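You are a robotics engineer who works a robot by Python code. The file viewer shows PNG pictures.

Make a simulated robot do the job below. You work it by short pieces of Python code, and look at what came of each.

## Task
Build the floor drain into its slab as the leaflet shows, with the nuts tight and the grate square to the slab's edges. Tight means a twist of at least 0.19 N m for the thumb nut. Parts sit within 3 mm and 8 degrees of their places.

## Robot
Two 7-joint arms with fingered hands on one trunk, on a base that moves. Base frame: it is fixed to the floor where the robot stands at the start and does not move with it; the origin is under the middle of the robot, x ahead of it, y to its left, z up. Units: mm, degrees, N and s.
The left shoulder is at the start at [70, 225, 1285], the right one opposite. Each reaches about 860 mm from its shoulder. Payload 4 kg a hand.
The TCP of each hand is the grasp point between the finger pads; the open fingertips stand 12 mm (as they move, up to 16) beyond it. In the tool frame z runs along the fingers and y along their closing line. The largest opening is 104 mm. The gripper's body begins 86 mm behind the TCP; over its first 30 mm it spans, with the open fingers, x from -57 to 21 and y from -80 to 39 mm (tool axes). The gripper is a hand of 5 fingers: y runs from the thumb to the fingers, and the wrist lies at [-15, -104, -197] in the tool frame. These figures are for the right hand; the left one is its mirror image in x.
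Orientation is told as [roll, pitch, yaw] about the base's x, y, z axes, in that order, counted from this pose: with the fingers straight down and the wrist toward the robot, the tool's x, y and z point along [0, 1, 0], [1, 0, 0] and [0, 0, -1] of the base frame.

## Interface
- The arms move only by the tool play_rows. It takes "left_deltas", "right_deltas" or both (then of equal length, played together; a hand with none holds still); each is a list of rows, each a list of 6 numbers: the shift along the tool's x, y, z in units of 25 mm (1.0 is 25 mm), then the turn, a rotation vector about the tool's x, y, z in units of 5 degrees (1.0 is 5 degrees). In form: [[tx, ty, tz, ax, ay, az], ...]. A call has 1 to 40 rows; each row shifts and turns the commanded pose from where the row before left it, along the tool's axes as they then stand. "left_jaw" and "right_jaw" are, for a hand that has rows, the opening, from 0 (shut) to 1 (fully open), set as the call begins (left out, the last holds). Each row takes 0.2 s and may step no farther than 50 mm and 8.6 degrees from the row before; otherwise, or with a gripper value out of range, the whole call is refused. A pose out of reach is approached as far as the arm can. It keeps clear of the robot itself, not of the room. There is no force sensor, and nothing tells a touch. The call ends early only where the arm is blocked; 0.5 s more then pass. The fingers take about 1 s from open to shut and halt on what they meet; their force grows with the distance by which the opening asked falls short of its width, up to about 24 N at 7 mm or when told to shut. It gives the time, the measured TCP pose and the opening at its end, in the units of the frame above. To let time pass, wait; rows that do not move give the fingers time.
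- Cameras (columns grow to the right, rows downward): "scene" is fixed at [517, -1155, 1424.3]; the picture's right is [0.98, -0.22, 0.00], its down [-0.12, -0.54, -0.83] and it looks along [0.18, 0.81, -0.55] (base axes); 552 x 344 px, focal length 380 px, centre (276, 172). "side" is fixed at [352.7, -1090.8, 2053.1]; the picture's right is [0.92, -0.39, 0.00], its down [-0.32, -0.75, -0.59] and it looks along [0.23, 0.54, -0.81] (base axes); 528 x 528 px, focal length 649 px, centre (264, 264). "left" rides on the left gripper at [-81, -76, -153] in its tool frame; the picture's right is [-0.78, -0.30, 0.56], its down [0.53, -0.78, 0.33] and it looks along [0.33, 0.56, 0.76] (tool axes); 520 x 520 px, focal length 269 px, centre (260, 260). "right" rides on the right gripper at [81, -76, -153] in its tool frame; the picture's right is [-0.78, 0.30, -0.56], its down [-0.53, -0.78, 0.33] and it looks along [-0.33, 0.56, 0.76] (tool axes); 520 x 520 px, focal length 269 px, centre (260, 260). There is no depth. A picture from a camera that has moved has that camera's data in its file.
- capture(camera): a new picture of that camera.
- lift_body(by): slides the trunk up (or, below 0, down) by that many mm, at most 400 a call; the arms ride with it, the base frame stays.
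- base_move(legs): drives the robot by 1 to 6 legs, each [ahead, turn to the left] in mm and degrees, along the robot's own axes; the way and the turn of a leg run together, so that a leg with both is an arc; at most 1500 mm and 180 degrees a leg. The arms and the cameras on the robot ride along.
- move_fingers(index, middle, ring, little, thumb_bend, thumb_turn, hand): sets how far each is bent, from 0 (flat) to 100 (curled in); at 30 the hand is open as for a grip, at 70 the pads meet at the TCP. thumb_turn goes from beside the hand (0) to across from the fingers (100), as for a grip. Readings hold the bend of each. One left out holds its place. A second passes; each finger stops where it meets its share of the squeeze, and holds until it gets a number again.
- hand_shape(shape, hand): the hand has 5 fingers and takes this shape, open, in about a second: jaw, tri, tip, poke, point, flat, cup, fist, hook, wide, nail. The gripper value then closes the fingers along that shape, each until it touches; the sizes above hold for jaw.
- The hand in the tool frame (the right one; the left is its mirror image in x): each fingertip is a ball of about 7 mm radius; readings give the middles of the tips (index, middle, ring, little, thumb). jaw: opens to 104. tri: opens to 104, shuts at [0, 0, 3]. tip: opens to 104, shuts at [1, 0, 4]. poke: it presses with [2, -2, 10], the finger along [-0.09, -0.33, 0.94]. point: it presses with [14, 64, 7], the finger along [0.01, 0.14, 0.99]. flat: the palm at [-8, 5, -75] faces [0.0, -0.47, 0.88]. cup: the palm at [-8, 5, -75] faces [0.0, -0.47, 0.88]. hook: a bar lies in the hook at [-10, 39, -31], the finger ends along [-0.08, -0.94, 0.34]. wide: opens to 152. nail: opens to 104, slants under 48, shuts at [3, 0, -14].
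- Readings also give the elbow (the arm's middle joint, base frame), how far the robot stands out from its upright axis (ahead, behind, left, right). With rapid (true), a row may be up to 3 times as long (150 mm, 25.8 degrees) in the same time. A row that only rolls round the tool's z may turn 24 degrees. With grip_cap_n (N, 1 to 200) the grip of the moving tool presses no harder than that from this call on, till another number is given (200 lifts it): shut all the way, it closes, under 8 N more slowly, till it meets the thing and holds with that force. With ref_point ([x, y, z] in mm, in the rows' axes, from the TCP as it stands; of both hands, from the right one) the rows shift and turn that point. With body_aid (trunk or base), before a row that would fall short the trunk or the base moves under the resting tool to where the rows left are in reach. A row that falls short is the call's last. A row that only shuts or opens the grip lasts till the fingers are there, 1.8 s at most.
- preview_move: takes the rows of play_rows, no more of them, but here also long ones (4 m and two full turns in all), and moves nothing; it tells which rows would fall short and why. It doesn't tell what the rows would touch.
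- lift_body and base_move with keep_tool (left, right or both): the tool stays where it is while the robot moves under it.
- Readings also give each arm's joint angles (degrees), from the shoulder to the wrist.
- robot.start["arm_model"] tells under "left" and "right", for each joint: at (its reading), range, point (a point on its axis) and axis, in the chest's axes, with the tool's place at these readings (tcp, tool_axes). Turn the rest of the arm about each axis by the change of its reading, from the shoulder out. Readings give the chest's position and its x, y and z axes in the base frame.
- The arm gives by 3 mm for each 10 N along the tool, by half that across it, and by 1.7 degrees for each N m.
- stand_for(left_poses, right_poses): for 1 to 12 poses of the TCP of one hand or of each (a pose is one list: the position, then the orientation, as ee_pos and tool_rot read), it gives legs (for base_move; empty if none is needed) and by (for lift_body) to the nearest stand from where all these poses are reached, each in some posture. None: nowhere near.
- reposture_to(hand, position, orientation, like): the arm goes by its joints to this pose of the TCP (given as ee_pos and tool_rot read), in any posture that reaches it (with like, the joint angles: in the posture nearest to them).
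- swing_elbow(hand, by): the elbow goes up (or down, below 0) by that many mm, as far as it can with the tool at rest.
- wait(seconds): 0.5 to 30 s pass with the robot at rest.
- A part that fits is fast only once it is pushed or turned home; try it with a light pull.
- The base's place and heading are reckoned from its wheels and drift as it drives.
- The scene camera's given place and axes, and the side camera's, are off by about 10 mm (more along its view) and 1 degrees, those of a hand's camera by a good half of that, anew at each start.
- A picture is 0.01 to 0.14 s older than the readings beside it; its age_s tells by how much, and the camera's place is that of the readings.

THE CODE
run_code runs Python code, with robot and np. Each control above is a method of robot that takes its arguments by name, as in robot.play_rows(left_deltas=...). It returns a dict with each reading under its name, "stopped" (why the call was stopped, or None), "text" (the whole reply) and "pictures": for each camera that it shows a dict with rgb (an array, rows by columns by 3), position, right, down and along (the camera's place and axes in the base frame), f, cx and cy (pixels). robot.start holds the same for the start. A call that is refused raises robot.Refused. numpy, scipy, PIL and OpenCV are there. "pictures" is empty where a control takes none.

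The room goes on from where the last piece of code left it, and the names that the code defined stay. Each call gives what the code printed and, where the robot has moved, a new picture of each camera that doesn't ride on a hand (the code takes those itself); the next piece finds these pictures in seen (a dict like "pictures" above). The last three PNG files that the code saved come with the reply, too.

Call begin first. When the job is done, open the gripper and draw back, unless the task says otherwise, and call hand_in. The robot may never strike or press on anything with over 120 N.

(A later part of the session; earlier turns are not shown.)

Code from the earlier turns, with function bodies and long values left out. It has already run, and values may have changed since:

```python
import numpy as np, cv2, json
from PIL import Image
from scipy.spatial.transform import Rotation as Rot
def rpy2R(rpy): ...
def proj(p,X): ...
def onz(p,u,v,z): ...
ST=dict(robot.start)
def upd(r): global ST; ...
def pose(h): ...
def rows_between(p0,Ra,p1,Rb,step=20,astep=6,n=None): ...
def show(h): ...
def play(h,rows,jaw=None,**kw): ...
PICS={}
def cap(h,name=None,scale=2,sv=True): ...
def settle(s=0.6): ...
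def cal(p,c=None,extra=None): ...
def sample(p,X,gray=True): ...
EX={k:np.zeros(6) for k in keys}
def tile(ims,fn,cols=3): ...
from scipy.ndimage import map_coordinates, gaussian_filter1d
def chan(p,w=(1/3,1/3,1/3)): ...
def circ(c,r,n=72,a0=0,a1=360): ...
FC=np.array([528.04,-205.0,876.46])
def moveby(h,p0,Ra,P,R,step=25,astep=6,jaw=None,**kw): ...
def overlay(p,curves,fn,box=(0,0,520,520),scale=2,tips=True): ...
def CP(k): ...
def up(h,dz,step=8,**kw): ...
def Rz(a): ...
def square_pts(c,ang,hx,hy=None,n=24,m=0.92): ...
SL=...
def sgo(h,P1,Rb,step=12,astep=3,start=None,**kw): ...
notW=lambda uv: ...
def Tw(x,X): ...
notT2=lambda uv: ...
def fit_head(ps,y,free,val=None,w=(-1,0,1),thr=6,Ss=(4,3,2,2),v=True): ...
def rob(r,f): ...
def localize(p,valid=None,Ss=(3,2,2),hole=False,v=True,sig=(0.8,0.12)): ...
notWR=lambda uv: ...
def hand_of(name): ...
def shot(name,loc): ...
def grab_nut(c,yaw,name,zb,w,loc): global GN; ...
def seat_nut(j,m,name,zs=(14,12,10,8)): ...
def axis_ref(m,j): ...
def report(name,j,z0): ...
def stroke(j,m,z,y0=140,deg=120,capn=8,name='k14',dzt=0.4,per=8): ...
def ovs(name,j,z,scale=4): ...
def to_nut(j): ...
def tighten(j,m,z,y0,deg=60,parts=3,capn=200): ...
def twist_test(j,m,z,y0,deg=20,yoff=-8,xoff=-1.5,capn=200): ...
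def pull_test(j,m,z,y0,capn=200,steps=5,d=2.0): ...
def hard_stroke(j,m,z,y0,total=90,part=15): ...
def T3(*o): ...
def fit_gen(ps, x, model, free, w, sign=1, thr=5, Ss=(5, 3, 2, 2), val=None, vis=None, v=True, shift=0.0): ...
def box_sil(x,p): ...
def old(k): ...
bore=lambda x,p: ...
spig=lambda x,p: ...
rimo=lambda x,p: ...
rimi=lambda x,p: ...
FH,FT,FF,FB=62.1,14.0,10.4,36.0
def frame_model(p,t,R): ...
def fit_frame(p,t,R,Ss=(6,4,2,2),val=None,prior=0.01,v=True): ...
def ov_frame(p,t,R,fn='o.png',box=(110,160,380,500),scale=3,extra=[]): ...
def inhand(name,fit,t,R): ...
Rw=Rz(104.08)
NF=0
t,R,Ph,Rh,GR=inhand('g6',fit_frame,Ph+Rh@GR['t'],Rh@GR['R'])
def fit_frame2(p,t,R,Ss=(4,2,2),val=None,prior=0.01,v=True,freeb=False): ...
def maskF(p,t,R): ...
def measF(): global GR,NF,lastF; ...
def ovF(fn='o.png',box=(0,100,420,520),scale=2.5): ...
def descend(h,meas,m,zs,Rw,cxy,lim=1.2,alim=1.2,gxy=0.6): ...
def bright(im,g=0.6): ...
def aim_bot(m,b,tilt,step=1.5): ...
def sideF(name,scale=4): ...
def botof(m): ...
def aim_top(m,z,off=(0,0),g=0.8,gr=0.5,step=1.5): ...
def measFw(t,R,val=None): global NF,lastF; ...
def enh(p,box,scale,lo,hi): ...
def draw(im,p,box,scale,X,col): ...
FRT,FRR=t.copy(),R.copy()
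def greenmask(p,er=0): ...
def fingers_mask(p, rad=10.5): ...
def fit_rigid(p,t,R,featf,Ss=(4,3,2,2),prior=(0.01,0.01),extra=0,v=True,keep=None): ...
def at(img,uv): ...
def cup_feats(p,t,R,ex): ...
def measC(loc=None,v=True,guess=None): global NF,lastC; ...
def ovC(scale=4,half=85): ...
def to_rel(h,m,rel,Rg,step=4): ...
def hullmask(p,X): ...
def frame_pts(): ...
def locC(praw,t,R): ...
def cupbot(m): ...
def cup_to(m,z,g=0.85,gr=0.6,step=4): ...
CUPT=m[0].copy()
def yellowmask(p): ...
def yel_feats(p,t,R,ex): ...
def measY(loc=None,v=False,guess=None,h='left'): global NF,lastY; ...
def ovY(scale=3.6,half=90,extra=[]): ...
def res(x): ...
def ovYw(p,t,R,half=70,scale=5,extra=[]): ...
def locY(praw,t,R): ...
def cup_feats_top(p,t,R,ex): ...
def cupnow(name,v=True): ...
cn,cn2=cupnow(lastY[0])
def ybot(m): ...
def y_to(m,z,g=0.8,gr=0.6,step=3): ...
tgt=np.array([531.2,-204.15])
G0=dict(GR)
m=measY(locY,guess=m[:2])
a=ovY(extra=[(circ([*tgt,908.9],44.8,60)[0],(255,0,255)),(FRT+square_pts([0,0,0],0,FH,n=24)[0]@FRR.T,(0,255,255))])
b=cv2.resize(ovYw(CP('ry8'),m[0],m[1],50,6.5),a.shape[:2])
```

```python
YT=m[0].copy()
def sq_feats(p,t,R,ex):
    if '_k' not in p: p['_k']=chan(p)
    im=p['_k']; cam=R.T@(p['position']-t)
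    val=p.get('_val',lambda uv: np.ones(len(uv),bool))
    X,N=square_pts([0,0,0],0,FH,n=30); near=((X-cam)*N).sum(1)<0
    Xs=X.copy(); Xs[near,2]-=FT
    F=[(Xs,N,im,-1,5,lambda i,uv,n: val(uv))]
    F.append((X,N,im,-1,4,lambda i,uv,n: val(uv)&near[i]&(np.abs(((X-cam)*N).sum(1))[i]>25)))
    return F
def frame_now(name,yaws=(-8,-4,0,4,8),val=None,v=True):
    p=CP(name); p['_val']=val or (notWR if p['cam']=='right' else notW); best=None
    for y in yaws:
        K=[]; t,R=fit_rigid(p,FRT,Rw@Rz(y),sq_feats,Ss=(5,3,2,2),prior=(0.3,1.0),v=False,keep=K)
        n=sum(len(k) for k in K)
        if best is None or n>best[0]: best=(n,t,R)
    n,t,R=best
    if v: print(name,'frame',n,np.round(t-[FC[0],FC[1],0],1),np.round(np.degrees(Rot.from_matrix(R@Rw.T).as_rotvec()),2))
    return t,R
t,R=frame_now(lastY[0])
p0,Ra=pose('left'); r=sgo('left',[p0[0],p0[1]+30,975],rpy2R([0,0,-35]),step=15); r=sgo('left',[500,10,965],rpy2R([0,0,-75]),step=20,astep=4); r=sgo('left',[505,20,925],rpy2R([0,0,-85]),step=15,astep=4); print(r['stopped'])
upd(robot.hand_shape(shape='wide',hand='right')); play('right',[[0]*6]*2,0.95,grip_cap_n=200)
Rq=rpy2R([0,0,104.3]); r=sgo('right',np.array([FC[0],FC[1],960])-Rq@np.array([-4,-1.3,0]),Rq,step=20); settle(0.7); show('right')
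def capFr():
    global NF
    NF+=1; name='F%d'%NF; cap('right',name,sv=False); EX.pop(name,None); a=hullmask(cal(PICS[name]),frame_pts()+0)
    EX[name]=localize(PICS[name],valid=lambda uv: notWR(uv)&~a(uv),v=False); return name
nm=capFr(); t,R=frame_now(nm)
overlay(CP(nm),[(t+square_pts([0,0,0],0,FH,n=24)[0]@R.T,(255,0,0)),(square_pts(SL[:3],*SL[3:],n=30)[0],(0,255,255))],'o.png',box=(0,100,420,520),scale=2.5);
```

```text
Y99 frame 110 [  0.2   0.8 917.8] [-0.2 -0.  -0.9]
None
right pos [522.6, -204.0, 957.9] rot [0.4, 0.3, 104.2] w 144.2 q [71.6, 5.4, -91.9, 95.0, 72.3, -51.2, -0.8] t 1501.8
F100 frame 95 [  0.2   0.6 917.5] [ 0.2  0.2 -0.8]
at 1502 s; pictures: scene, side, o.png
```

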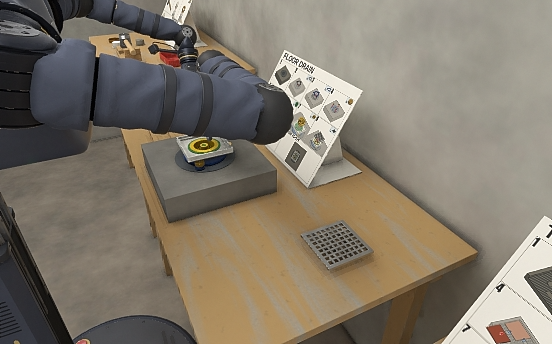

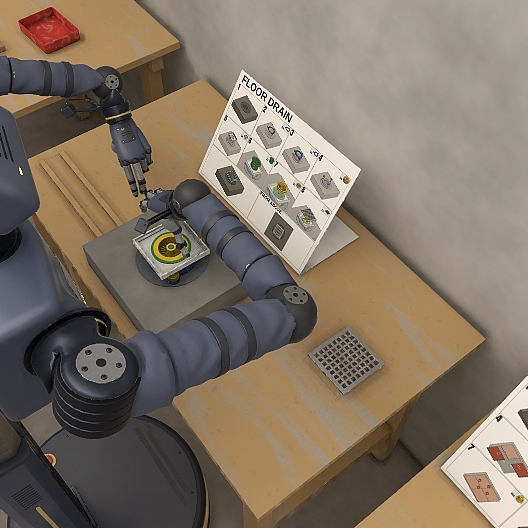

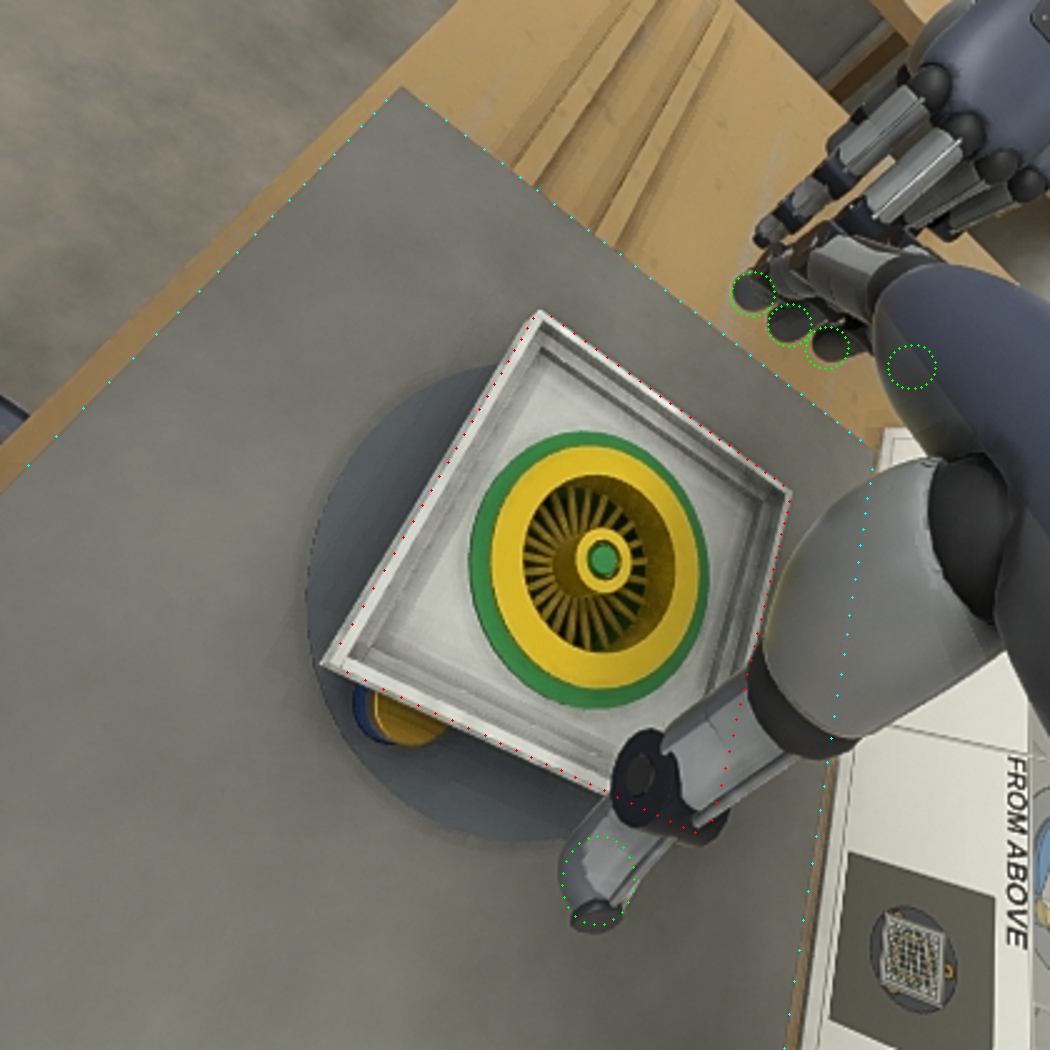

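```python
FRT,FRR=t.copy(),R.copy(); nmF=nm
def rect(p,t,R,z,half=70,res=0.16):
    n=int(2*half/res); a=(np.arange(n)+0.5)*res-half
    yy,xx=np.meshgrid(-a,-a); X=t+np.stack([xx,yy,np.full_like(xx,z)],-1)@R.T
    return np.ascontiguousarray(sample(p,X,gray=False)).astype(np.uint8)
def grid(im,hs,half=70,res=0.16,col=(255,0,0)):
    for h in hs:
        a=int(round((half-h)/res-0.5)); b=int(round((half+h)/res-0.5))
        for s in range(a,b,14):
            for (u,v) in ((a,s),(b,s),(s,a),(s,b)): cv2.circle(im,(u,v),0,col,-1)
    return im
p=CP(nmF); print((p['position']-FRT)@FRR)
A=rect(p,FRT,FRR,0); 
for nm_,sl in (('+x',A[:150,380:500].mean((1,2))),('-x',A[::-1][:150,250:350].mean((1,2))),('+y',A[380:500,:150].mean((0,2))),('-y',A[380:500,::-1][:,:150].mean((0,2)))):
    g=gaussian_filter1d(sl,2,order=1); pk=[i for i in range(2,148) if abs(g[i])>0.8 and abs(g[i])>=abs(g[i-1]) and abs(g[i])>abs(g[i+1])]
    print(nm_,[(round(70-(i+0.5)*0.16,1),round(g[i],1)) for i in pk])
Image.fromarray(grid(A,[62.1,58.6])).save('o.png')
GRT=np.array([786.,-572,838]); Rg=rpy2R([0,0,105])
for y in (105,15):
    Rg=rpy2R([0,0,y]); p0,Ra=pose('right'); Pm=np.array([600,-330,965.]); Pn=GRT+[0,0,60]
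    print(y,robot.preview_move(right_deltas=rows_between(p0,Ra,Pm,Ra,45,8)+rows_between(Pm,Ra,Pn,Rg,30,6)+rows_between(Pn,Rg,GRT,Rg,30,6))['text'])
```

```text
[-77.7  90.  189.2]
+x [(64.0, np.float64(-1.6)), (62.1, np.float64(13.2)), (59.2, np.float64(-12.7)), (56.5, np.float64(-1.7)), (54.9, np.float64(6.5)), (51.7, np.float64(2.3)), (49.9, np.float64(-9.0)), (47.2, np.float64(6.8))]
-x [(68.3, np.float64(-1.0)), (64.5, np.float64(-1.5)), (63.2, np.float64(17.8)), (61.9, np.float64(10.7)), (59.0, np.float64(-10.7)), (57.1, np.float64(2.6)), (55.7, np.float64(1.1)), (54.7, np.float64(-4.3)), (53.3, np.float64(2.6)), (50.6, np.float64(3.2)), (49.1, np.float64(-1.7)), (46.4, np.float64(-1.1))]
+y [(65.3, np.float64(-1.6)), (64.0, np.float64(15.6)), (63.0, np.float64(-1.6)), (62.1, np.float64(8.8)), (59.4, np.float64(-9.2)), (57.4, np.float64(-1.0)), (56.5, np.float64(1.4)), (55.5, np.float64(-2.1)), (53.9, np.float64(1.6)), (50.4, np.float64(2.2)), (47.8, np.float64(-8.5)), (46.6, np.float64(-2.6))]
-y [(67.7, np.float64(-0.9)), (65.0, np.float64(-2.4)), (62.2, np.float64(8.5)), (59.4, np.float64(-7.6)), (56.5, np.float64(-1.7)), (54.6, np.float64(3.0)), (51.5, np.float64(2.1)), (49.9, np.float64(-4.4)), (46.7, np.float64(3.9))]
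105 every row is in reach
right fingertips at the last pose, as now bent (base frame): [[763.0, -495.0, 849.0], [779.0, -491.0, 848.0], [795.0, -486.0, 853.0], [813.0, -486.0, 873.0], [810.0, -647.0, 850.0]]
15 every row is in reach
right fingertips at the last pose, as now bent (base frame): [[864.0, -543.0, 849.0], [869.0, -560.0, 848.0], [874.0, -575.0, 852.0], [874.0, -594.0, 872.0], [712.0, -591.0, 849.0]]
at 1502 s; pictures: scene, side, o.png
```

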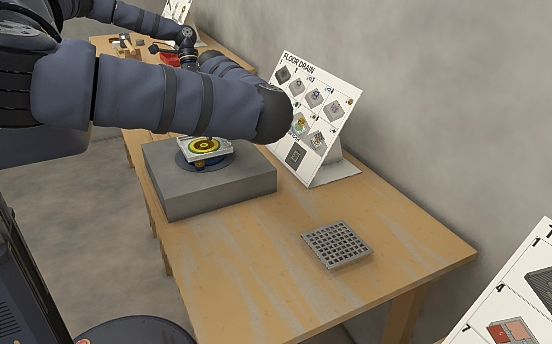

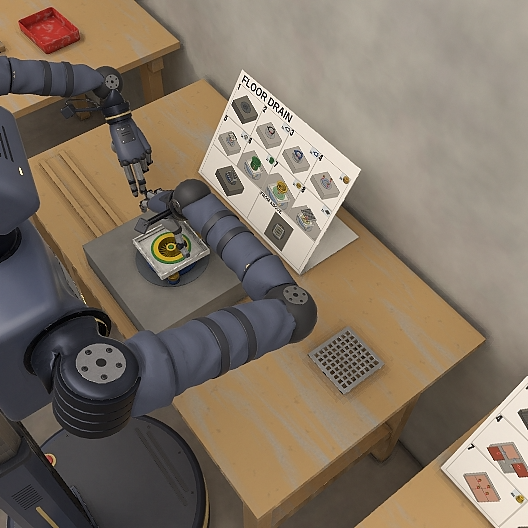

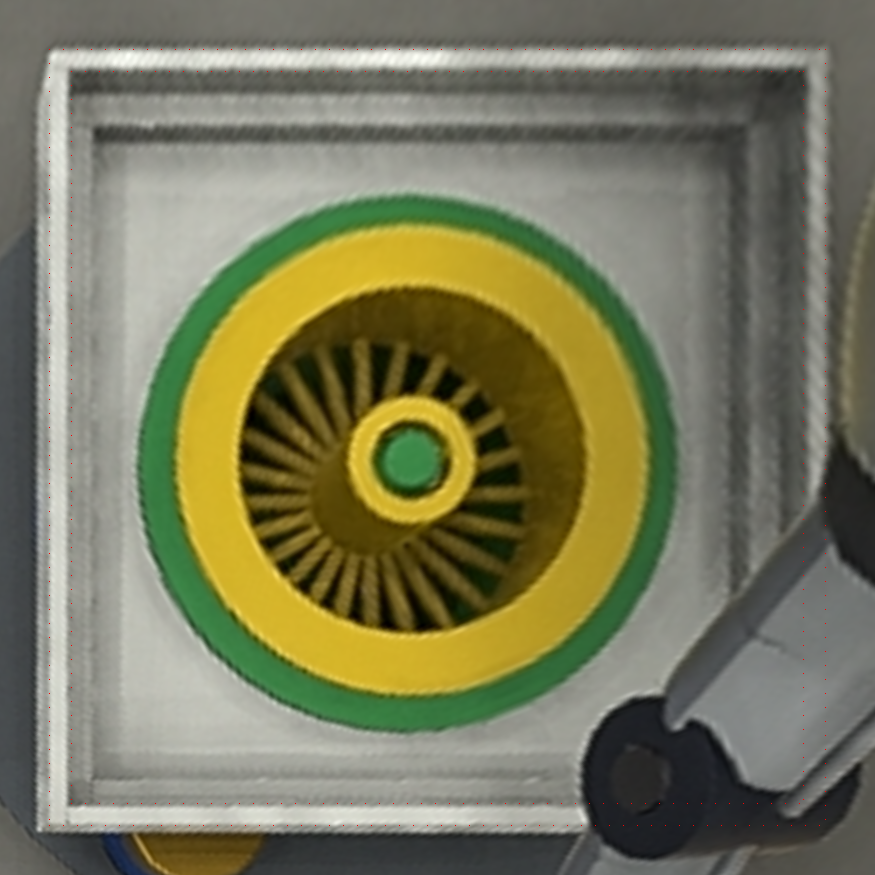

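```python
Rg=rpy2R([0,0,105]); p0,Ra=pose('right')
r=sgo('right',[600,-340,968],Rg,step=22); r=sgo('right',GRT+[-10,0,70],Rg,step=22); print(r['stopped']); settle(0.7); cap('right','G1',sv=False)
r=sgo('right',GRT+[-4,0,28],Rg,step=10); settle(0.7); cap('right','G2',sv=False); show('right')
ims=[]
for k in ('G1','G2'):
    p=CP(k); u,v=proj(p,GRT).astype(int); ims.append(overlay(p,[(square_pts(GRT,15,57,n=20)[0],(255,0,0))],None,box=(u-125,v-125,u+125,v+125),scale=3.8))
tile(ims,'o.png',2)
```

```text
None
right pos [780.6, -571.2, 867.1] rot [0.1, 0.0, 105.1] w 144.2 q [61.1, 44.9, -79.7, 68.2, 113.4, -63.4, -83.0] t 1512.4
at 1512 s; pictures: scene, side, o.png
```

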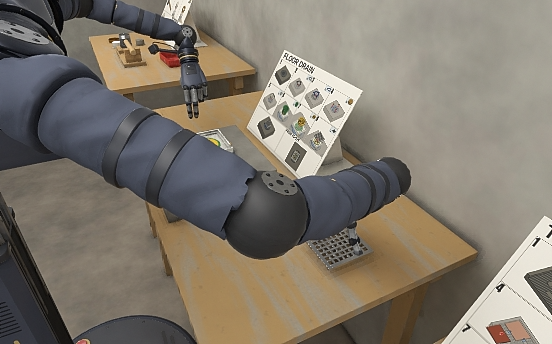

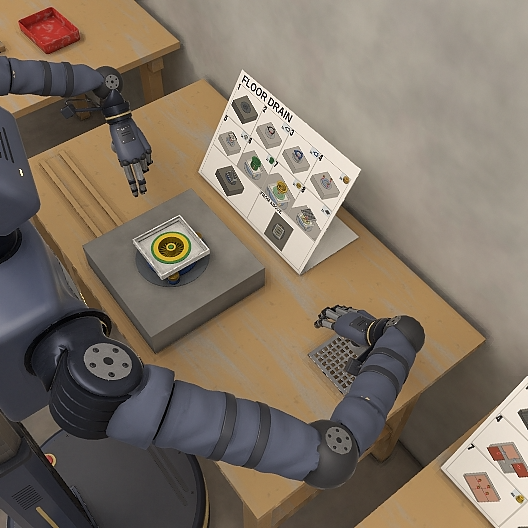

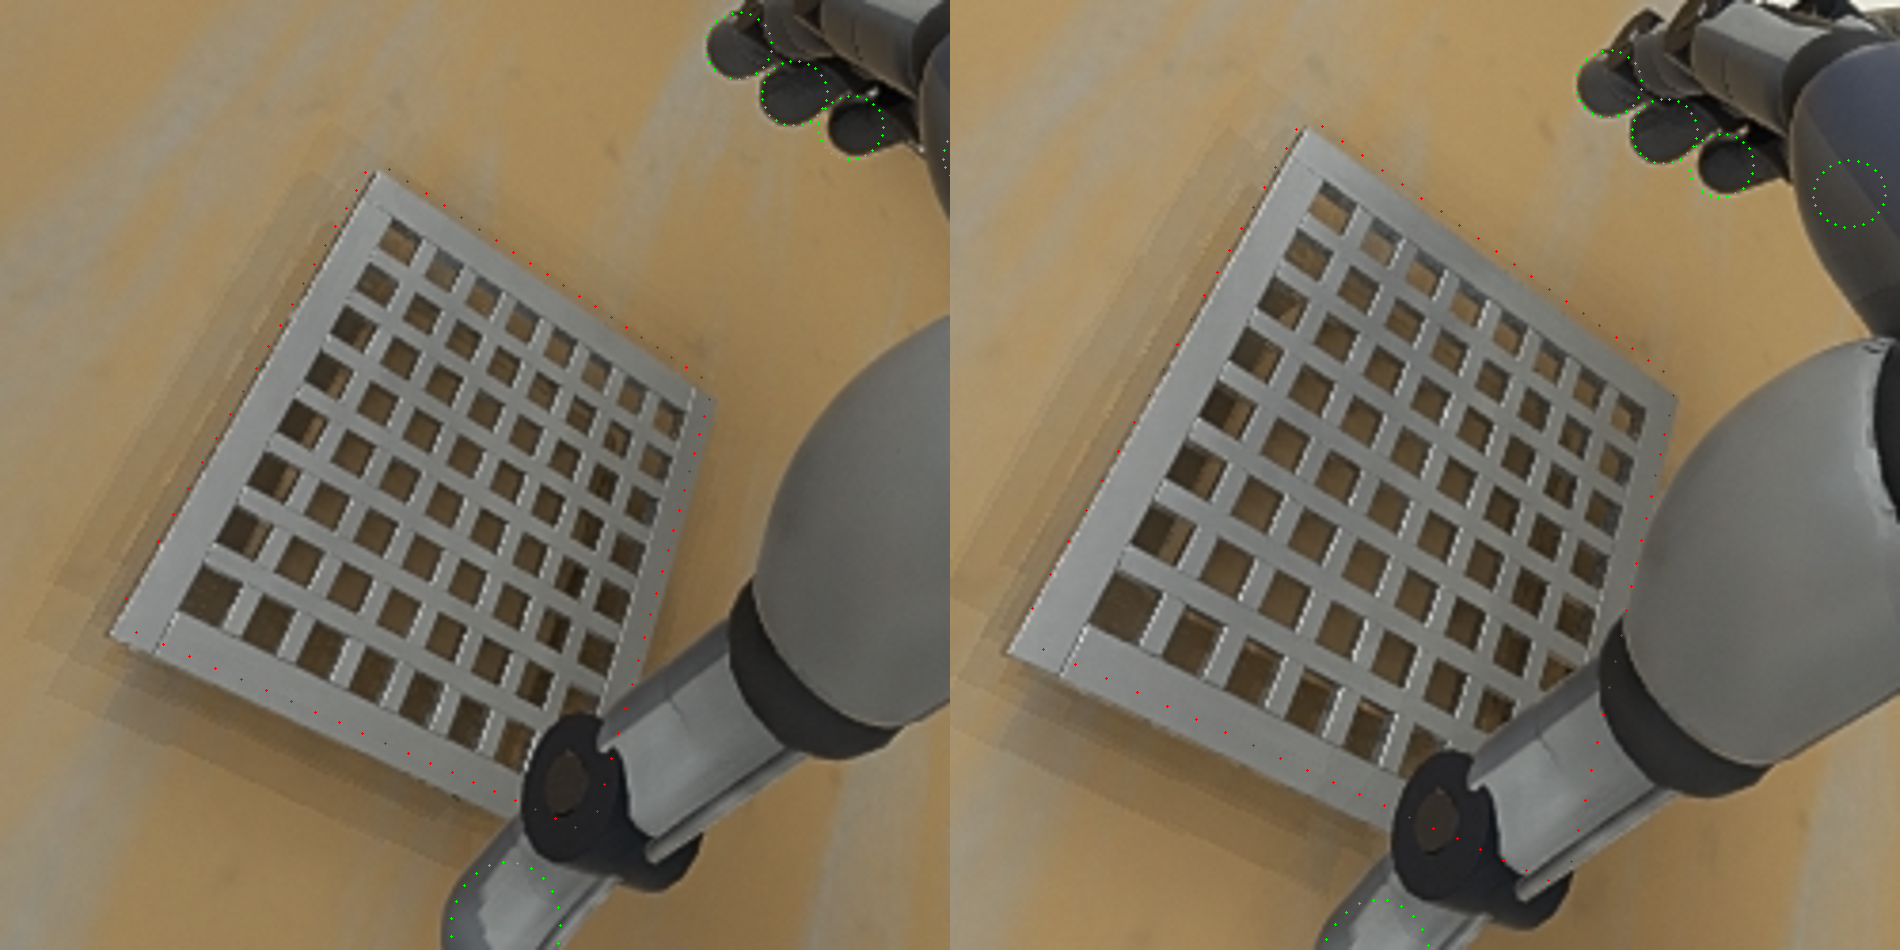

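```python
def grate_sil(x,p):
    X,N=square_pts(x[:3],x[3],x[4],n=24); near=((X-p['position'])*N).sum(1)<0; X[near,2]-=x[5]; return X,N
x0=[786,-573.5,838,14.5,57,5]
keys=['G1','G2','g0','g1','g2','g3','g5','f2','f3','f4','c1']
ims=[];ps=[]
for k in keys:
    p=CP(k); uv=proj(p,GRT); print(k,np.round(p['position']),np.round(uv))
    if (20<uv).all() and (uv<500).all() and (GRT-p['position'])@p['along']>0: ps.append(p)
xg=fit_gen(ps,x0,grate_sil,[0,1,2,3,4,5],(1,0,-1),sign=1,thr=5,Ss=(6,4,2,2),shift=1.0)
for p in ps:
    u,v=proj(p,xg[:3]).astype(int); h=int(np.abs(proj(p,grate_sil(xg,p)[0])-[u,v]).max()+6)
    ims.append(cv2.resize(overlay(p,[(grate_sil(xg,p)[0],(255,0,0))],None,box=(u-h,v-h,u+h,v+h),scale=480/(2*h),tips=False),(480,480)))
tile(ims,'o.png',4)
```

```text
G1 [ 715. -670. 1053.] [232. 330.]
G2 [ 720. -670. 1013.] [254. 320.]
g0 [ 510. -602. 1041.] [270. 164.]
g1 [ 514. -601. 1000.] [289. 142.]
g2 [ 513. -600. 1002.] [290. 143.]
g3 [ 513. -599. 1010.] [285. 149.]
g5 [ 512. -598. 1112.] [240. 195.]
f2 [ 627. -667. 1077.] [246. 260.]
f3 [ 636. -476. 1038.] [219. 338.]
f4 [ 510. -602. 1041.] [270. 164.]
c1 [ 559. -436. 1047.] [354. 494.]
[788.22, -572.69, 836.13, 14.09, 57.97, 0.59] 0.06 [62, 60, 87, 89, 91, 91, 70, 90, 74, 87, 56]
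at 1512 s; pictures: o.png
```

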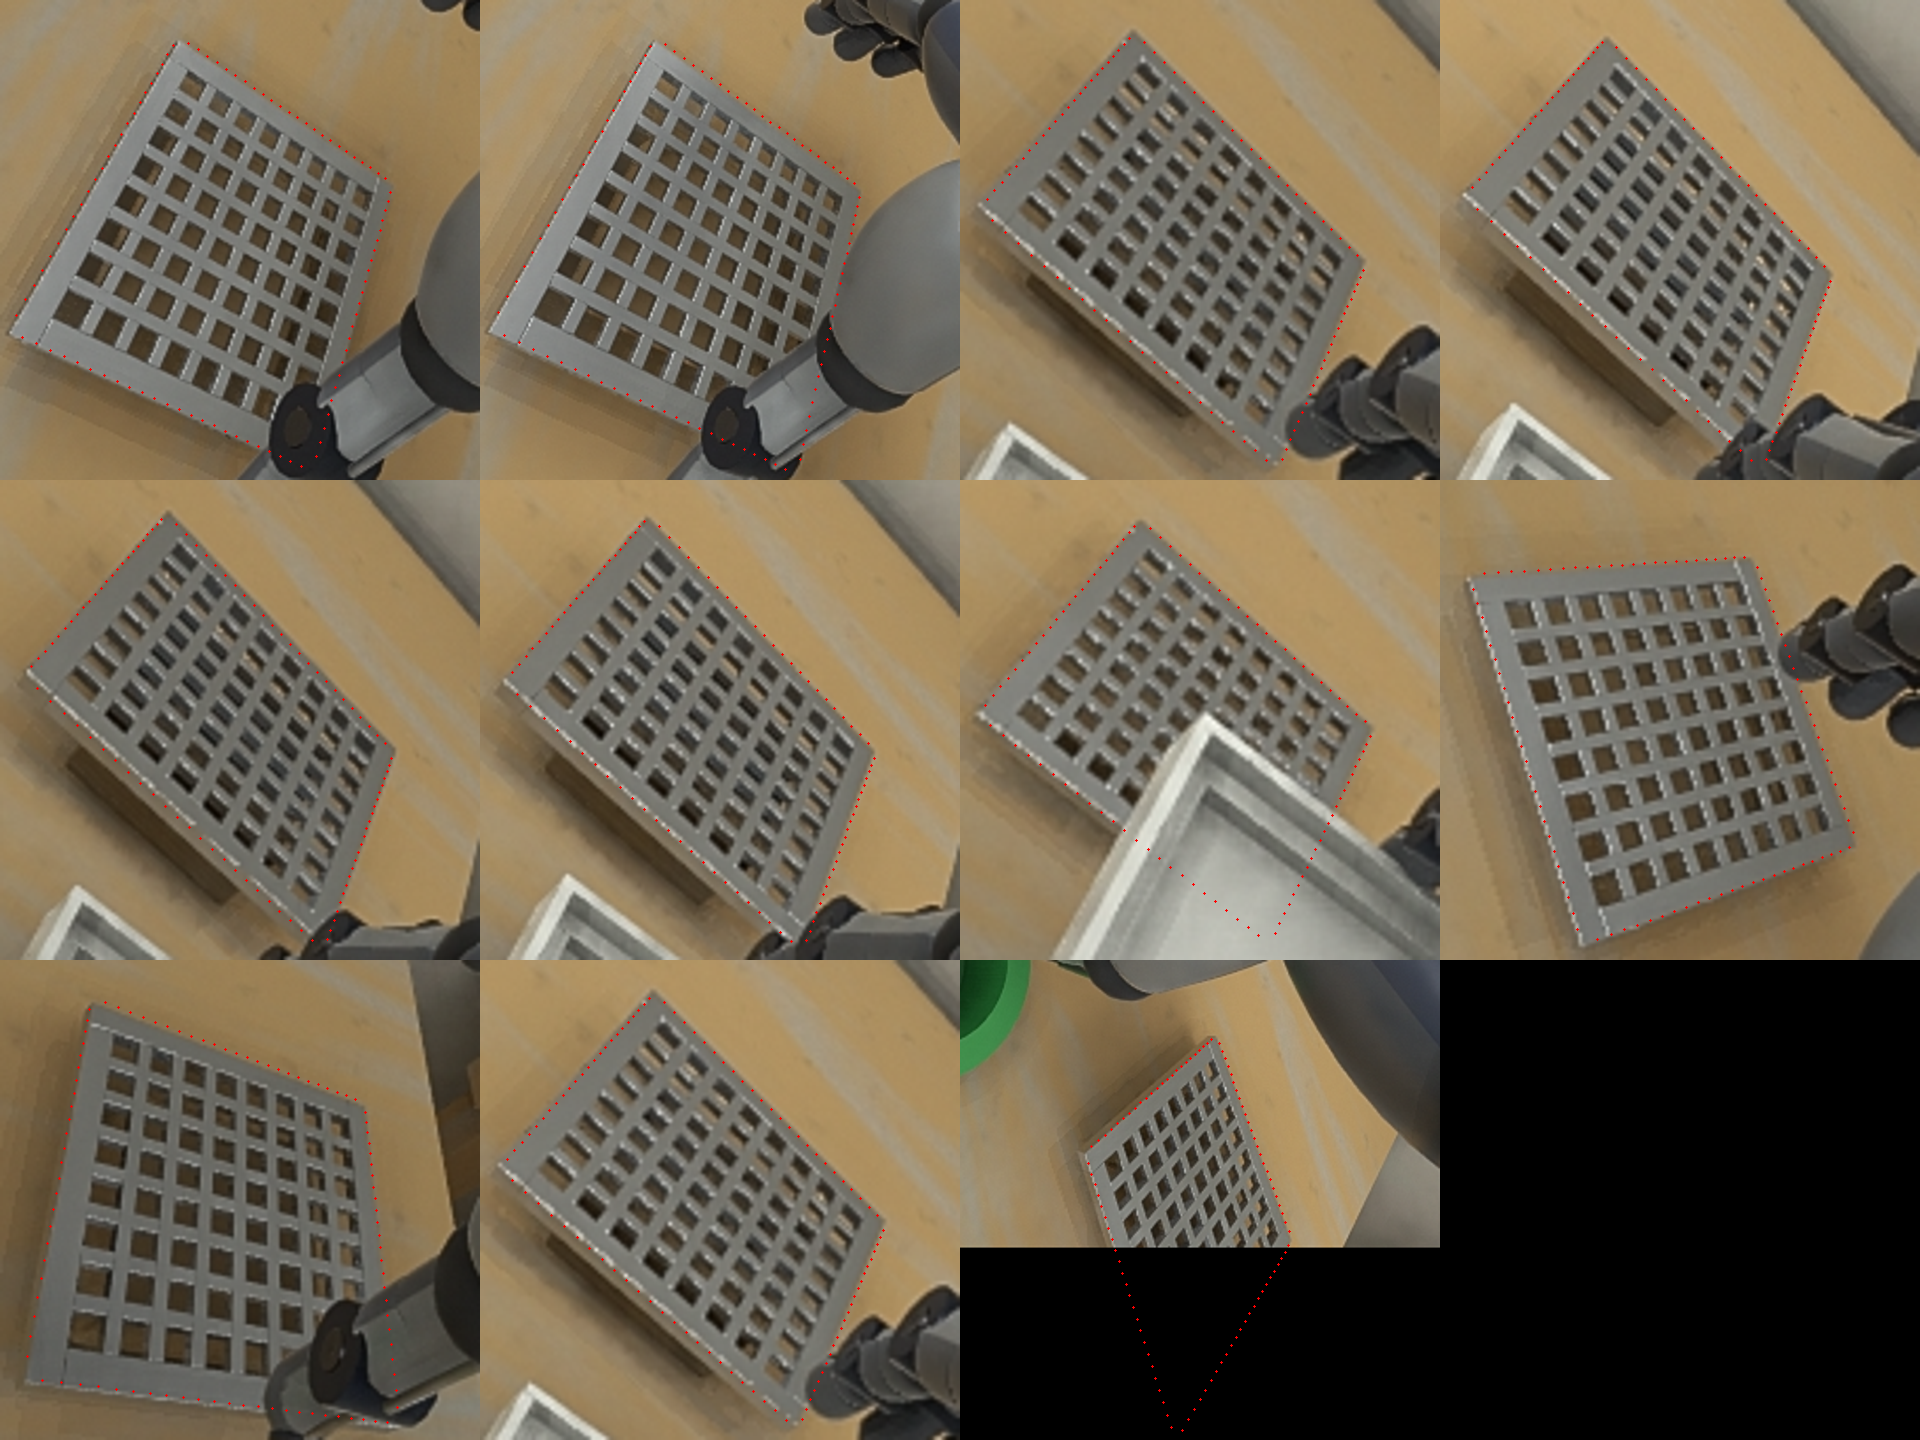

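```python
ims=[]
for k in ('g1','g2'):
    p=CP(k); xk=fit_gen([p],xg,grate_sil,[0,1,2],(1,0,-1),sign=1,thr=5,Ss=(4,2,2))
    Rk=Rz(xk[3]); c=xk[:3]
    # rectified view of the near (-x) side face
    s=np.arange(-65,65,0.14); z=np.arange(5,-25,-0.14); ss,zz=np.meshgrid(-s,z)
    X=c+np.stack([np.full_like(ss,-xk[4]),ss,zz],-1)@Rk.T; im=bright(np.ascontiguousarray(sample(p,X,gray=False)).astype(np.uint8),0.8)
    prof=im[:,300:650].astype(float).mean((1,2)); g=gaussian_filter1d(prof,2,order=1); print([(round(z[i],1),round(g[i],1)) for i in range(2,len(g)-2) if abs(g[i])>0.6 and abs(g[i])>=abs(g[i-1]) and abs(g[i])>abs(g[i+1])])
    for zz_ in (0,-3,-6): im[int((5-zz_)/0.14),::10]=(255,0,0)
    ims.append(im)
Image.fromarray(np.vstack(ims)).save('s.png')
p=CP('G1'); xk=fit_gen([p],xg,grate_sil,[0,1,2,3],(1,0,-1),sign=1,thr=5,Ss=(4,2,2))
A=rect(p,xk[:3],Rz(xk[3]),0); Image.fromarray(grid(A,[58.0])).save('o.png')
```

```text
[788.04, -572.23, 836.42, 14.09, 57.97, 0.59] 0.07 [89]
[(np.float64(4.6), np.float64(-0.6)), (np.float64(0.7), np.float64(4.9)), (np.float64(-0.7), np.float64(-5.5)), (np.float64(-4.2), np.float64(0.8)), (np.float64(-6.1), np.float64(-6.7)), (np.float64(-14.2), np.float64(-1.1)), (np.float64(-16.0), np.float64(2.0)), (np.float64(-18.5), np.float64(1.0)), (np.float64(-20.8), np.float64(0.8)), (np.float64(-24.4), np.float64(0.9))]
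[788.56, -572.4, 837.29, 14.09, 57.97, 0.59] 0.06 [91]
[(np.float64(4.6), np.float64(-0.6)), (np.float64(0.7), np.float64(4.0)), (np.float64(-0.9), np.float64(-4.5)), (np.float64(-4.2), np.float64(0.7)), (np.float64(-6.1), np.float64(-6.5)), (np.float64(-7.7), np.float64(0.6)), (np.float64(-14.3), np.float64(-1.1)), (np.float64(-16.0), np.float64(1.9)), (np.float64(-18.7), np.float64(1.0)), (np.float64(-20.8), np.float64(0.7)), (np.float64(-24.3), np.float64(0.8))]
[788.98, -573.31, 835.62, 14.15, 57.97, 0.59] 0.08 [62]
at 1512 s; pictures: s.png, o.png
```

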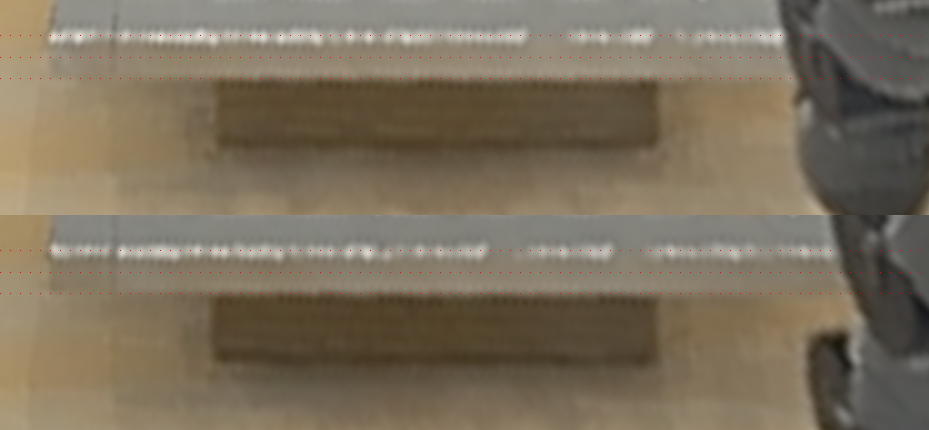

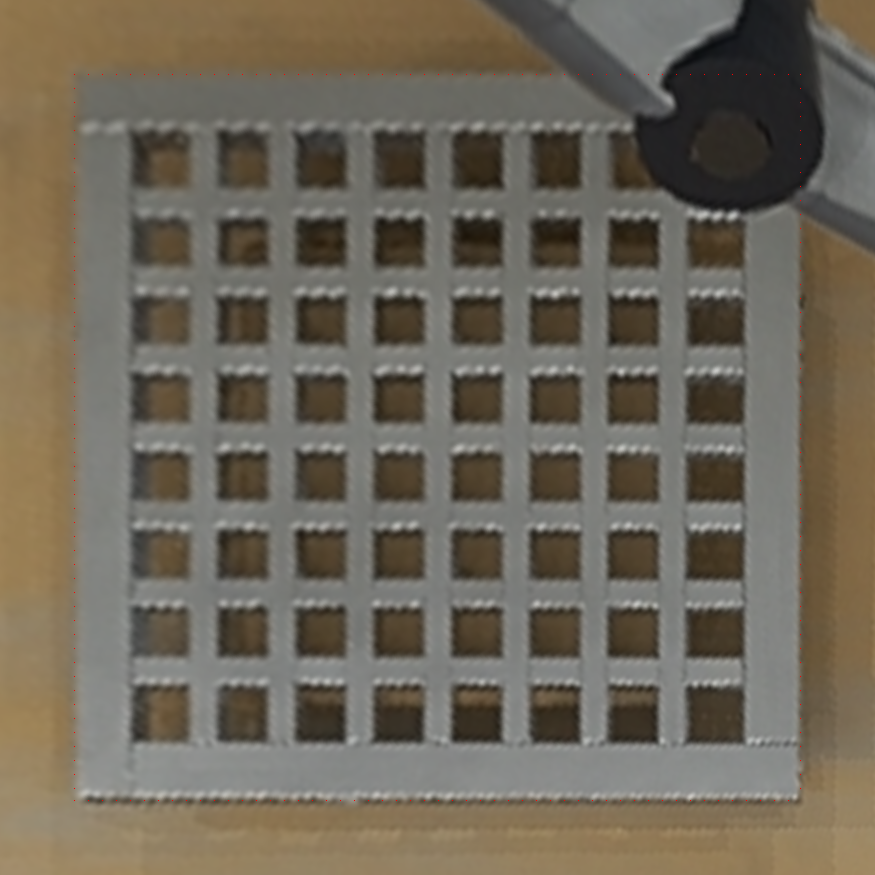

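```python
GH=57.9
HE=[(-49.05,-39.6),(-35.4,-27.1),(-22.9,-14.6),(-10.4,-2.1),(2.1,10.4),(14.6,22.9),(27.1,35.4),(39.6,49.05)]
def hole_pts():
    X=[];N=[]
    for a0,a1 in HE:
        for b0,b1 in HE:
            am,bm=(a0+a1)/2,(b0+b1)/2
            X+=[[a0,bm,0],[a1,bm,0],[am,b0,0],[am,b1,0]]; N+=[[1,0,0],[-1,0,0],[0,1,0],[0,-1,0]]   # normal points into the hole
    return np.array(X,float),np.array(N,float)
XH,NH=hole_pts()
def grate_feats(p,t,R,ex):
    if '_k' not in p: p['_k']=chan(p); 
    if '_c' not in p: p['_c']=chan(p,(1,0,-1))
    val=notWR if p['cam']=='right' else notW; cam=R.T@(p['position']-t)
    X,N=square_pts([0,0,0],0,GH,n=30); d=((X-cam)*N).sum(1); X=X.copy(); X[d<0,2]-=0.5
    F=[(X,N,p['_c'],1,5,lambda i,uv,n: val(uv))]
    F.append((X,N,p['_k'],0,6,lambda i,uv,n: val(uv)&(d[i]>0)))
    dh=((XH-cam)*NH).sum(1)>0
    F.append((XH[dh],NH[dh],p['_k'],0,7,lambda i,uv,n: val(uv)))
    return F
def measG(loc=False,guess=None,v=False,Ss=(3,2,2)):
    global NF,lastG
    NF+=1; name='G%d'%NF; cap('right',name,sv=False); EX.pop(name,None)
    Ph,Rh=hand_of(name); p=CP(name)
    t,R=guess if guess is not None else (Ph+Rh@GR['t'],Rh@GR['R'])
    if loc:
        a=hullmask(p,frame_pts()); b=hullmask(p,t+np.array([[sx*62,sy*62,z] for sx in(-1,1) for sy in(-1,1) for z in(2,-8)])@R.T)
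        EX[name]=localize(PICS[name],valid=lambda uv: notWR(uv)&~a(uv)&~b(uv),v=False); Ph,Rh=hand_of(name); p=CP(name)
        if guess is None: t,R=Ph+Rh@GR['t'],Rh@GR['R']
    K=[]; t,R=fit_rigid(p,t,R,grate_feats,Ss=Ss,v=v,keep=K)
    GR.update(t=Rh.T@(t-Ph),R=Rh.T@R); lastG=(name,t,R)
    print(name,'top',np.round(t,1),'rot',np.round(np.degrees(Rot.from_matrix(R@Rw.T).as_rotvec()),1),'in tool',np.round(GR['t'],1),np.round(np.degrees(Rot.from_matrix(rpy2R([0,0,0])@GR['R']).as_rotvec()),1),'hand z',round(Ph[2],1),[len(k) for k in K])
    return t,R,Ph,Rh
def ovG(scale=3,box=(120,160,400,480),extra=[]):
    name,t,R=lastG; p=CP(name)
    return bright(overlay(p,[(t+square_pts([0,0,0],0,GH,n=24)[0]@R.T,(255,0,0)),(t+XH@R.T,(0,0,255))]+extra,None,box=box,scale=scale),0.85)
p=CP('G2'); xk=fit_gen([p],xg,grate_sil,[0,1,2,3],(1,0,-1),sign=1,thr=5,Ss=(4,2,2))
m=measG(guess=(xk[:3],Rz(xk[3]+90)),v=True)
Rg=rpy2R([0,0,xk[3]+90])
to_rel('right',m,[-5,0,10],Rg,5); m=measG(guess=m[:2],Ss=(4,3,2,2))
play('right',[[0]*6]*2,132/152); settle(0.5); print(ST['right_fingertips'])
tgt=[-5,0,-3.8]
for i in range(4):
    to_rel('right',m,tgt if i==0 else GR['t']+0.65*(tgt-GR['t']),Rg,3); m=measG(guess=m[:2],Ss=(4,3,2,2))
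    if np.linalg.norm((GR['t']-tgt)*[0.5,0.6,1.5])<0.8: break
Image.fromarray(ovG()).save('o.png')
```

```text
[788.59, -573.58, 835.61, 14.16, 57.97, 0.59] 0.08 [60]
 res 0.06 [75, 5, 105] []
G101 top [ 788.5 -573.7  835.7] rot [0.1 0.  0.1] in tool [-6.5 -4.  30.2] [-0.2  0.  -1.1] hand z 865.9 [75, 5, 105]
G102 top [ 788.2 -573.3  836.2] rot [ 0.1 -0.   0.1] in tool [-5.2 -0.  10.5] [ 0.  -0.2  0.2] hand z 846.7 [66, 13, 91]
[[5.3, 73.1, -5.8], [-10.7, 73.4, -5.6], [-27.6, 73.4, -8.3], [-43.7, 70.1, -28.5], [0.8, -74.6, -6.5]]
G103 top [ 788.7 -572.9  835.7] rot [ 0.2 -0.1 -0.1] in tool [-4.6  0.1 -3.5] [-0.  -0.2  0.2] hand z 832.2 [59, 5, 81]
at 1518 s; pictures: scene, side, o.png
```

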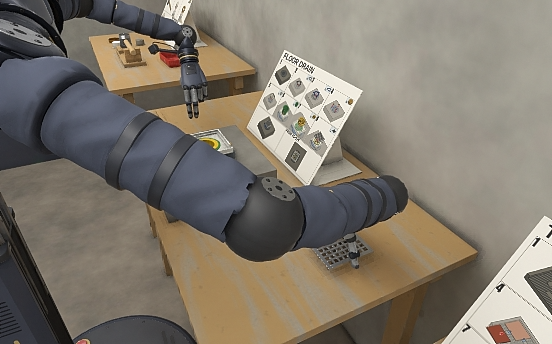

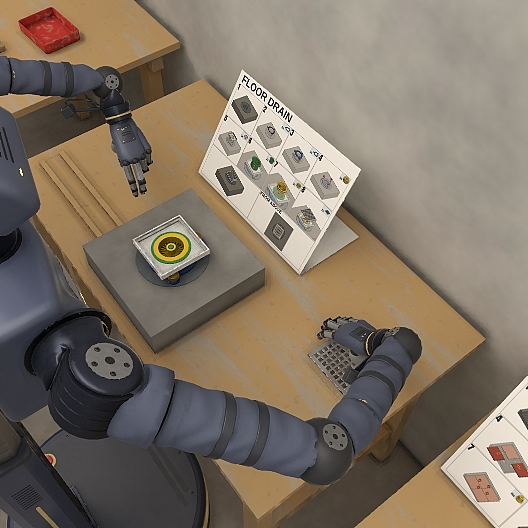

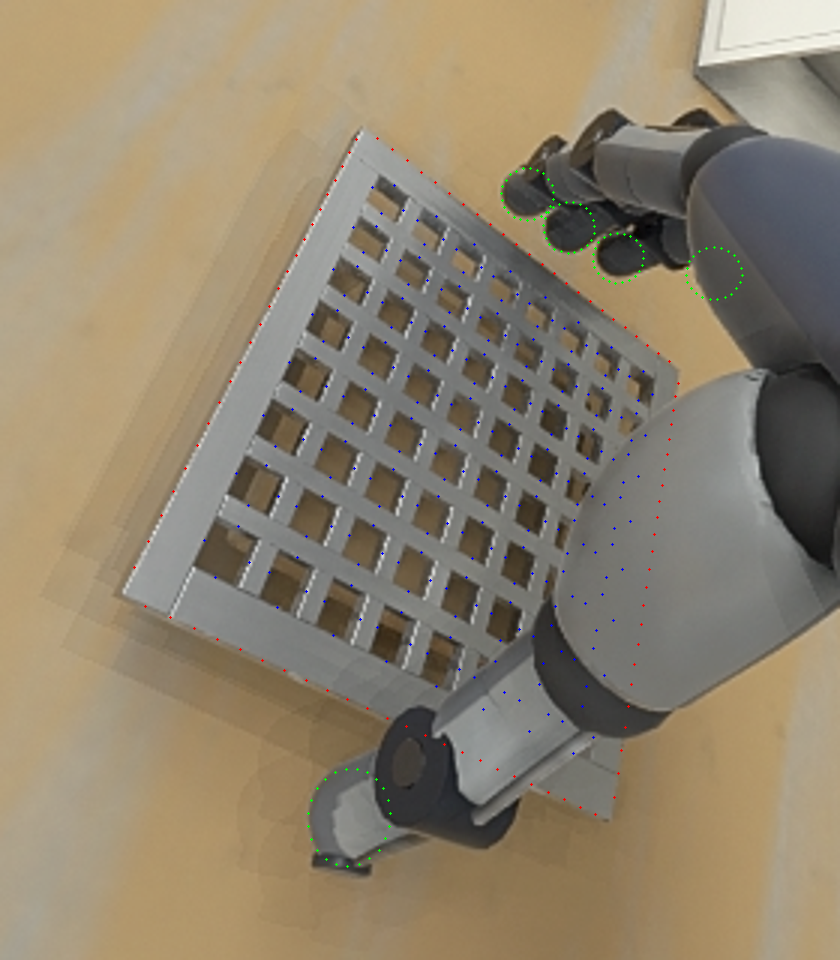

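```python
play('right',[[0]*6]*2,123/152); settle(0.5); print(ST['right_fingertips'])
play('right',[[0]*6],0.0,grip_cap_n=4); settle(1.0); print(ST['right_fingertips'],ST['right_grip_width'])
m=measG(guess=m[:2],Ss=(4,3,2,2)); a=ovG()
up('right',7,step=2.5); settle(0.7); print(ST['right_fingertips'])
m=measG(Ss=(4,3,2,2)); settle(5.0); m=measG(); b=ovG(); print(ST['right_fingertips'],ST['right_grip_width'])
tile([a,b],'o.png',2)
```

```text
[[6.3, 68.1, -3.0], [-10.8, 69.1, -2.3], [-27.5, 69.3, -6.1], [-44.2, 66.7, -24.7], [-0.1, -69.6, -3.5]]
[[6.3, 63.9, -0.3], [-11.1, 63.9, 0.7], [-27.9, 64.3, -3.2], [-43.0, 54.9, -18.0], [-0.3, -63.9, -1.2]] 112.1
G104 top [ 788.6 -575.3  836.7] rot [ 0.1 -0.1 -0. ] in tool [-4.6  0.2 -2.9] [-0.  -0.1  0.2] hand z 833.8 [59, 5, 81]
[[6.5, 58.7, 2.2], [-11.2, 62.0, 3.5], [-27.5, 64.7, -2.7], [-42.8, 53.2, -18.4], [0.1, -62.3, 0.7]]
G105 top [ 788.3 -571.   839. ] rot [-3.4 -0.9 -0.1] in tool [-4.5  2.4  3.3] [0.1 3.8 0.1] hand z 842.3 [58, 0, 89]
G106 top [ 788.3 -571.   838.9] rot [-3.3 -0.9 -0.2] in tool [-4.5  2.5  3.6] [0.  3.8 0.1] hand z 842.5 [58, 4, 91]
[[5.4, 57.4, 3.5], [-11.2, 62.0, 3.5], [-27.5, 64.7, -2.7], [-43.1, 54.4, -17.0], [-0.4, -62.4, 0.6]] 106.5
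at 1529 s; pictures: scene, side, o.png
```

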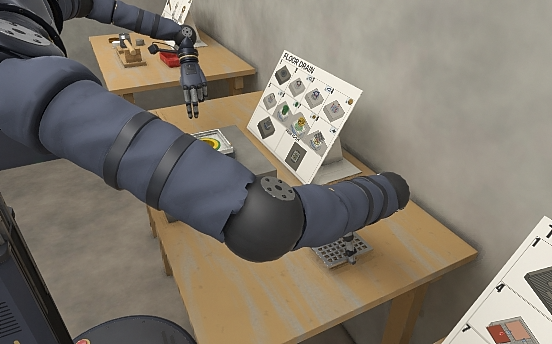

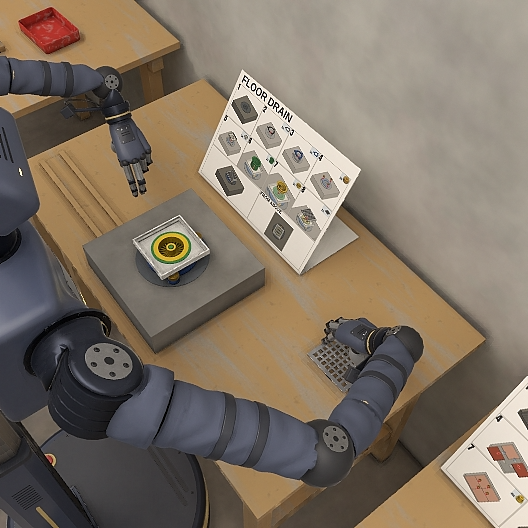

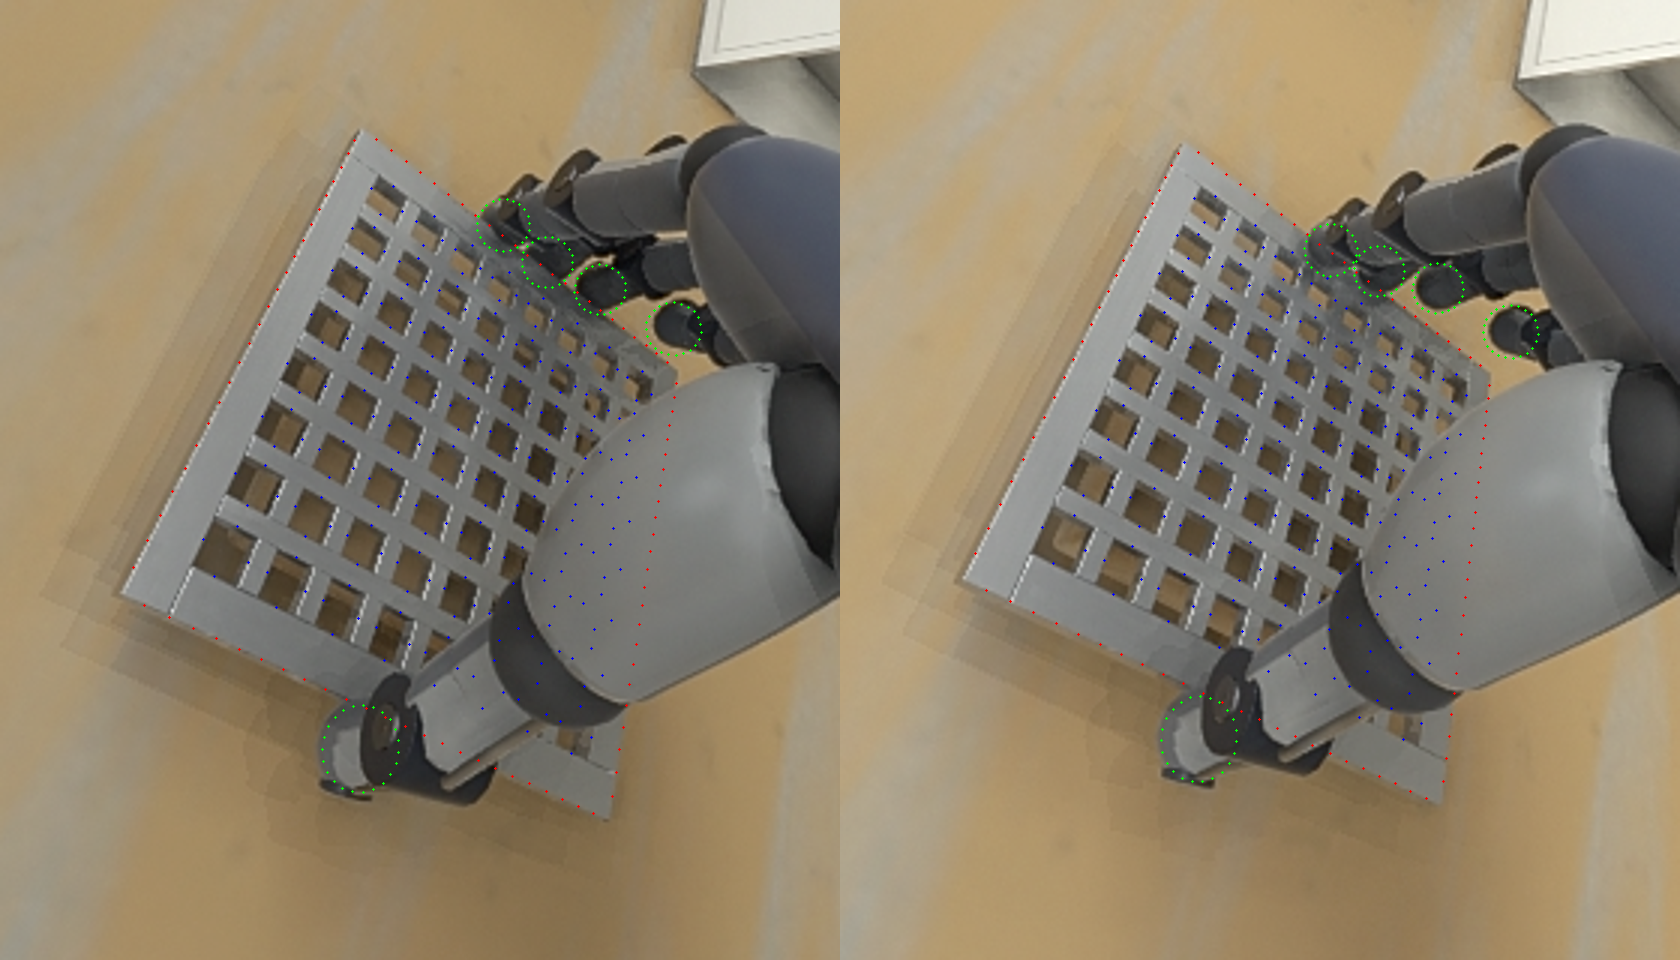

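```python
up('right',-5,step=1.5); settle(0.4); play('right',[[0]*6]*3,130/152); settle(0.6)
m=measG(guess=(np.array([788.3,-571.5,836.]),Rw@Rz(0)),Ss=(4,3,2,2))
def align_G(m,tgt,n=5):
    for i in range(n):
        yaw=np.degrees(np.arctan2(m[1][1,0],m[1][0,0])); Rg=rpy2R([0,0,yaw])
        to_rel('right',m,np.array(tgt) if i==0 else GR['t']+0.65*(tgt-GR['t']),Rg,3); m=measG(guess=m[:2],Ss=(4,3,2,2))
        if np.linalg.norm((GR['t']-tgt)*[0.5,0.6,1.5])<0.8: break
    return m
m=align_G(m,np.array([-5,0,-4.3]))
play('right',[[0]*6]*2,123/152); settle(0.5)
play('right',[[0]*6],0.0,grip_cap_n=10); settle(1.0); print(ST['right_fingertips'],ST['right_grip_width'])
m=measG(guess=m[:2],Ss=(4,3,2,2)); a=ovG()
up('right',3,step=1); settle(0.7); m=measG(Ss=(4,3,2,2)); print(ST['right_fingertips'],ST['right_grip_width'])
up('right',4,step=1); settle(0.7); m=measG(Ss=(4,3,2,2)); print(ST['right_fingertips'],ST['right_grip_width'])
settle(5.0); m=measG(); b=ovG(); print(ST['right_fingertips'],ST['right_grip_width'])
tile([a,b],'o.png',2)
```

```text
Traceback (most recent call last):
  File "code156", line 1, in <module>
    up('right',-5,step=1.5); settle(0.4); play('right',[[0]*6]*3,130/152); settle(0.6)
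                             ~~~~~~^^^^^
  File "code7", line 3, in settle
    def settle(s=0.6): return upd(robot.wait(seconds=s))
                                  ~~~~~~~~~~^^^^^^^^^^^
Refused: 0.4 is not a number from 0.5 to 30
at 1530 s; pictures: scene, side
```

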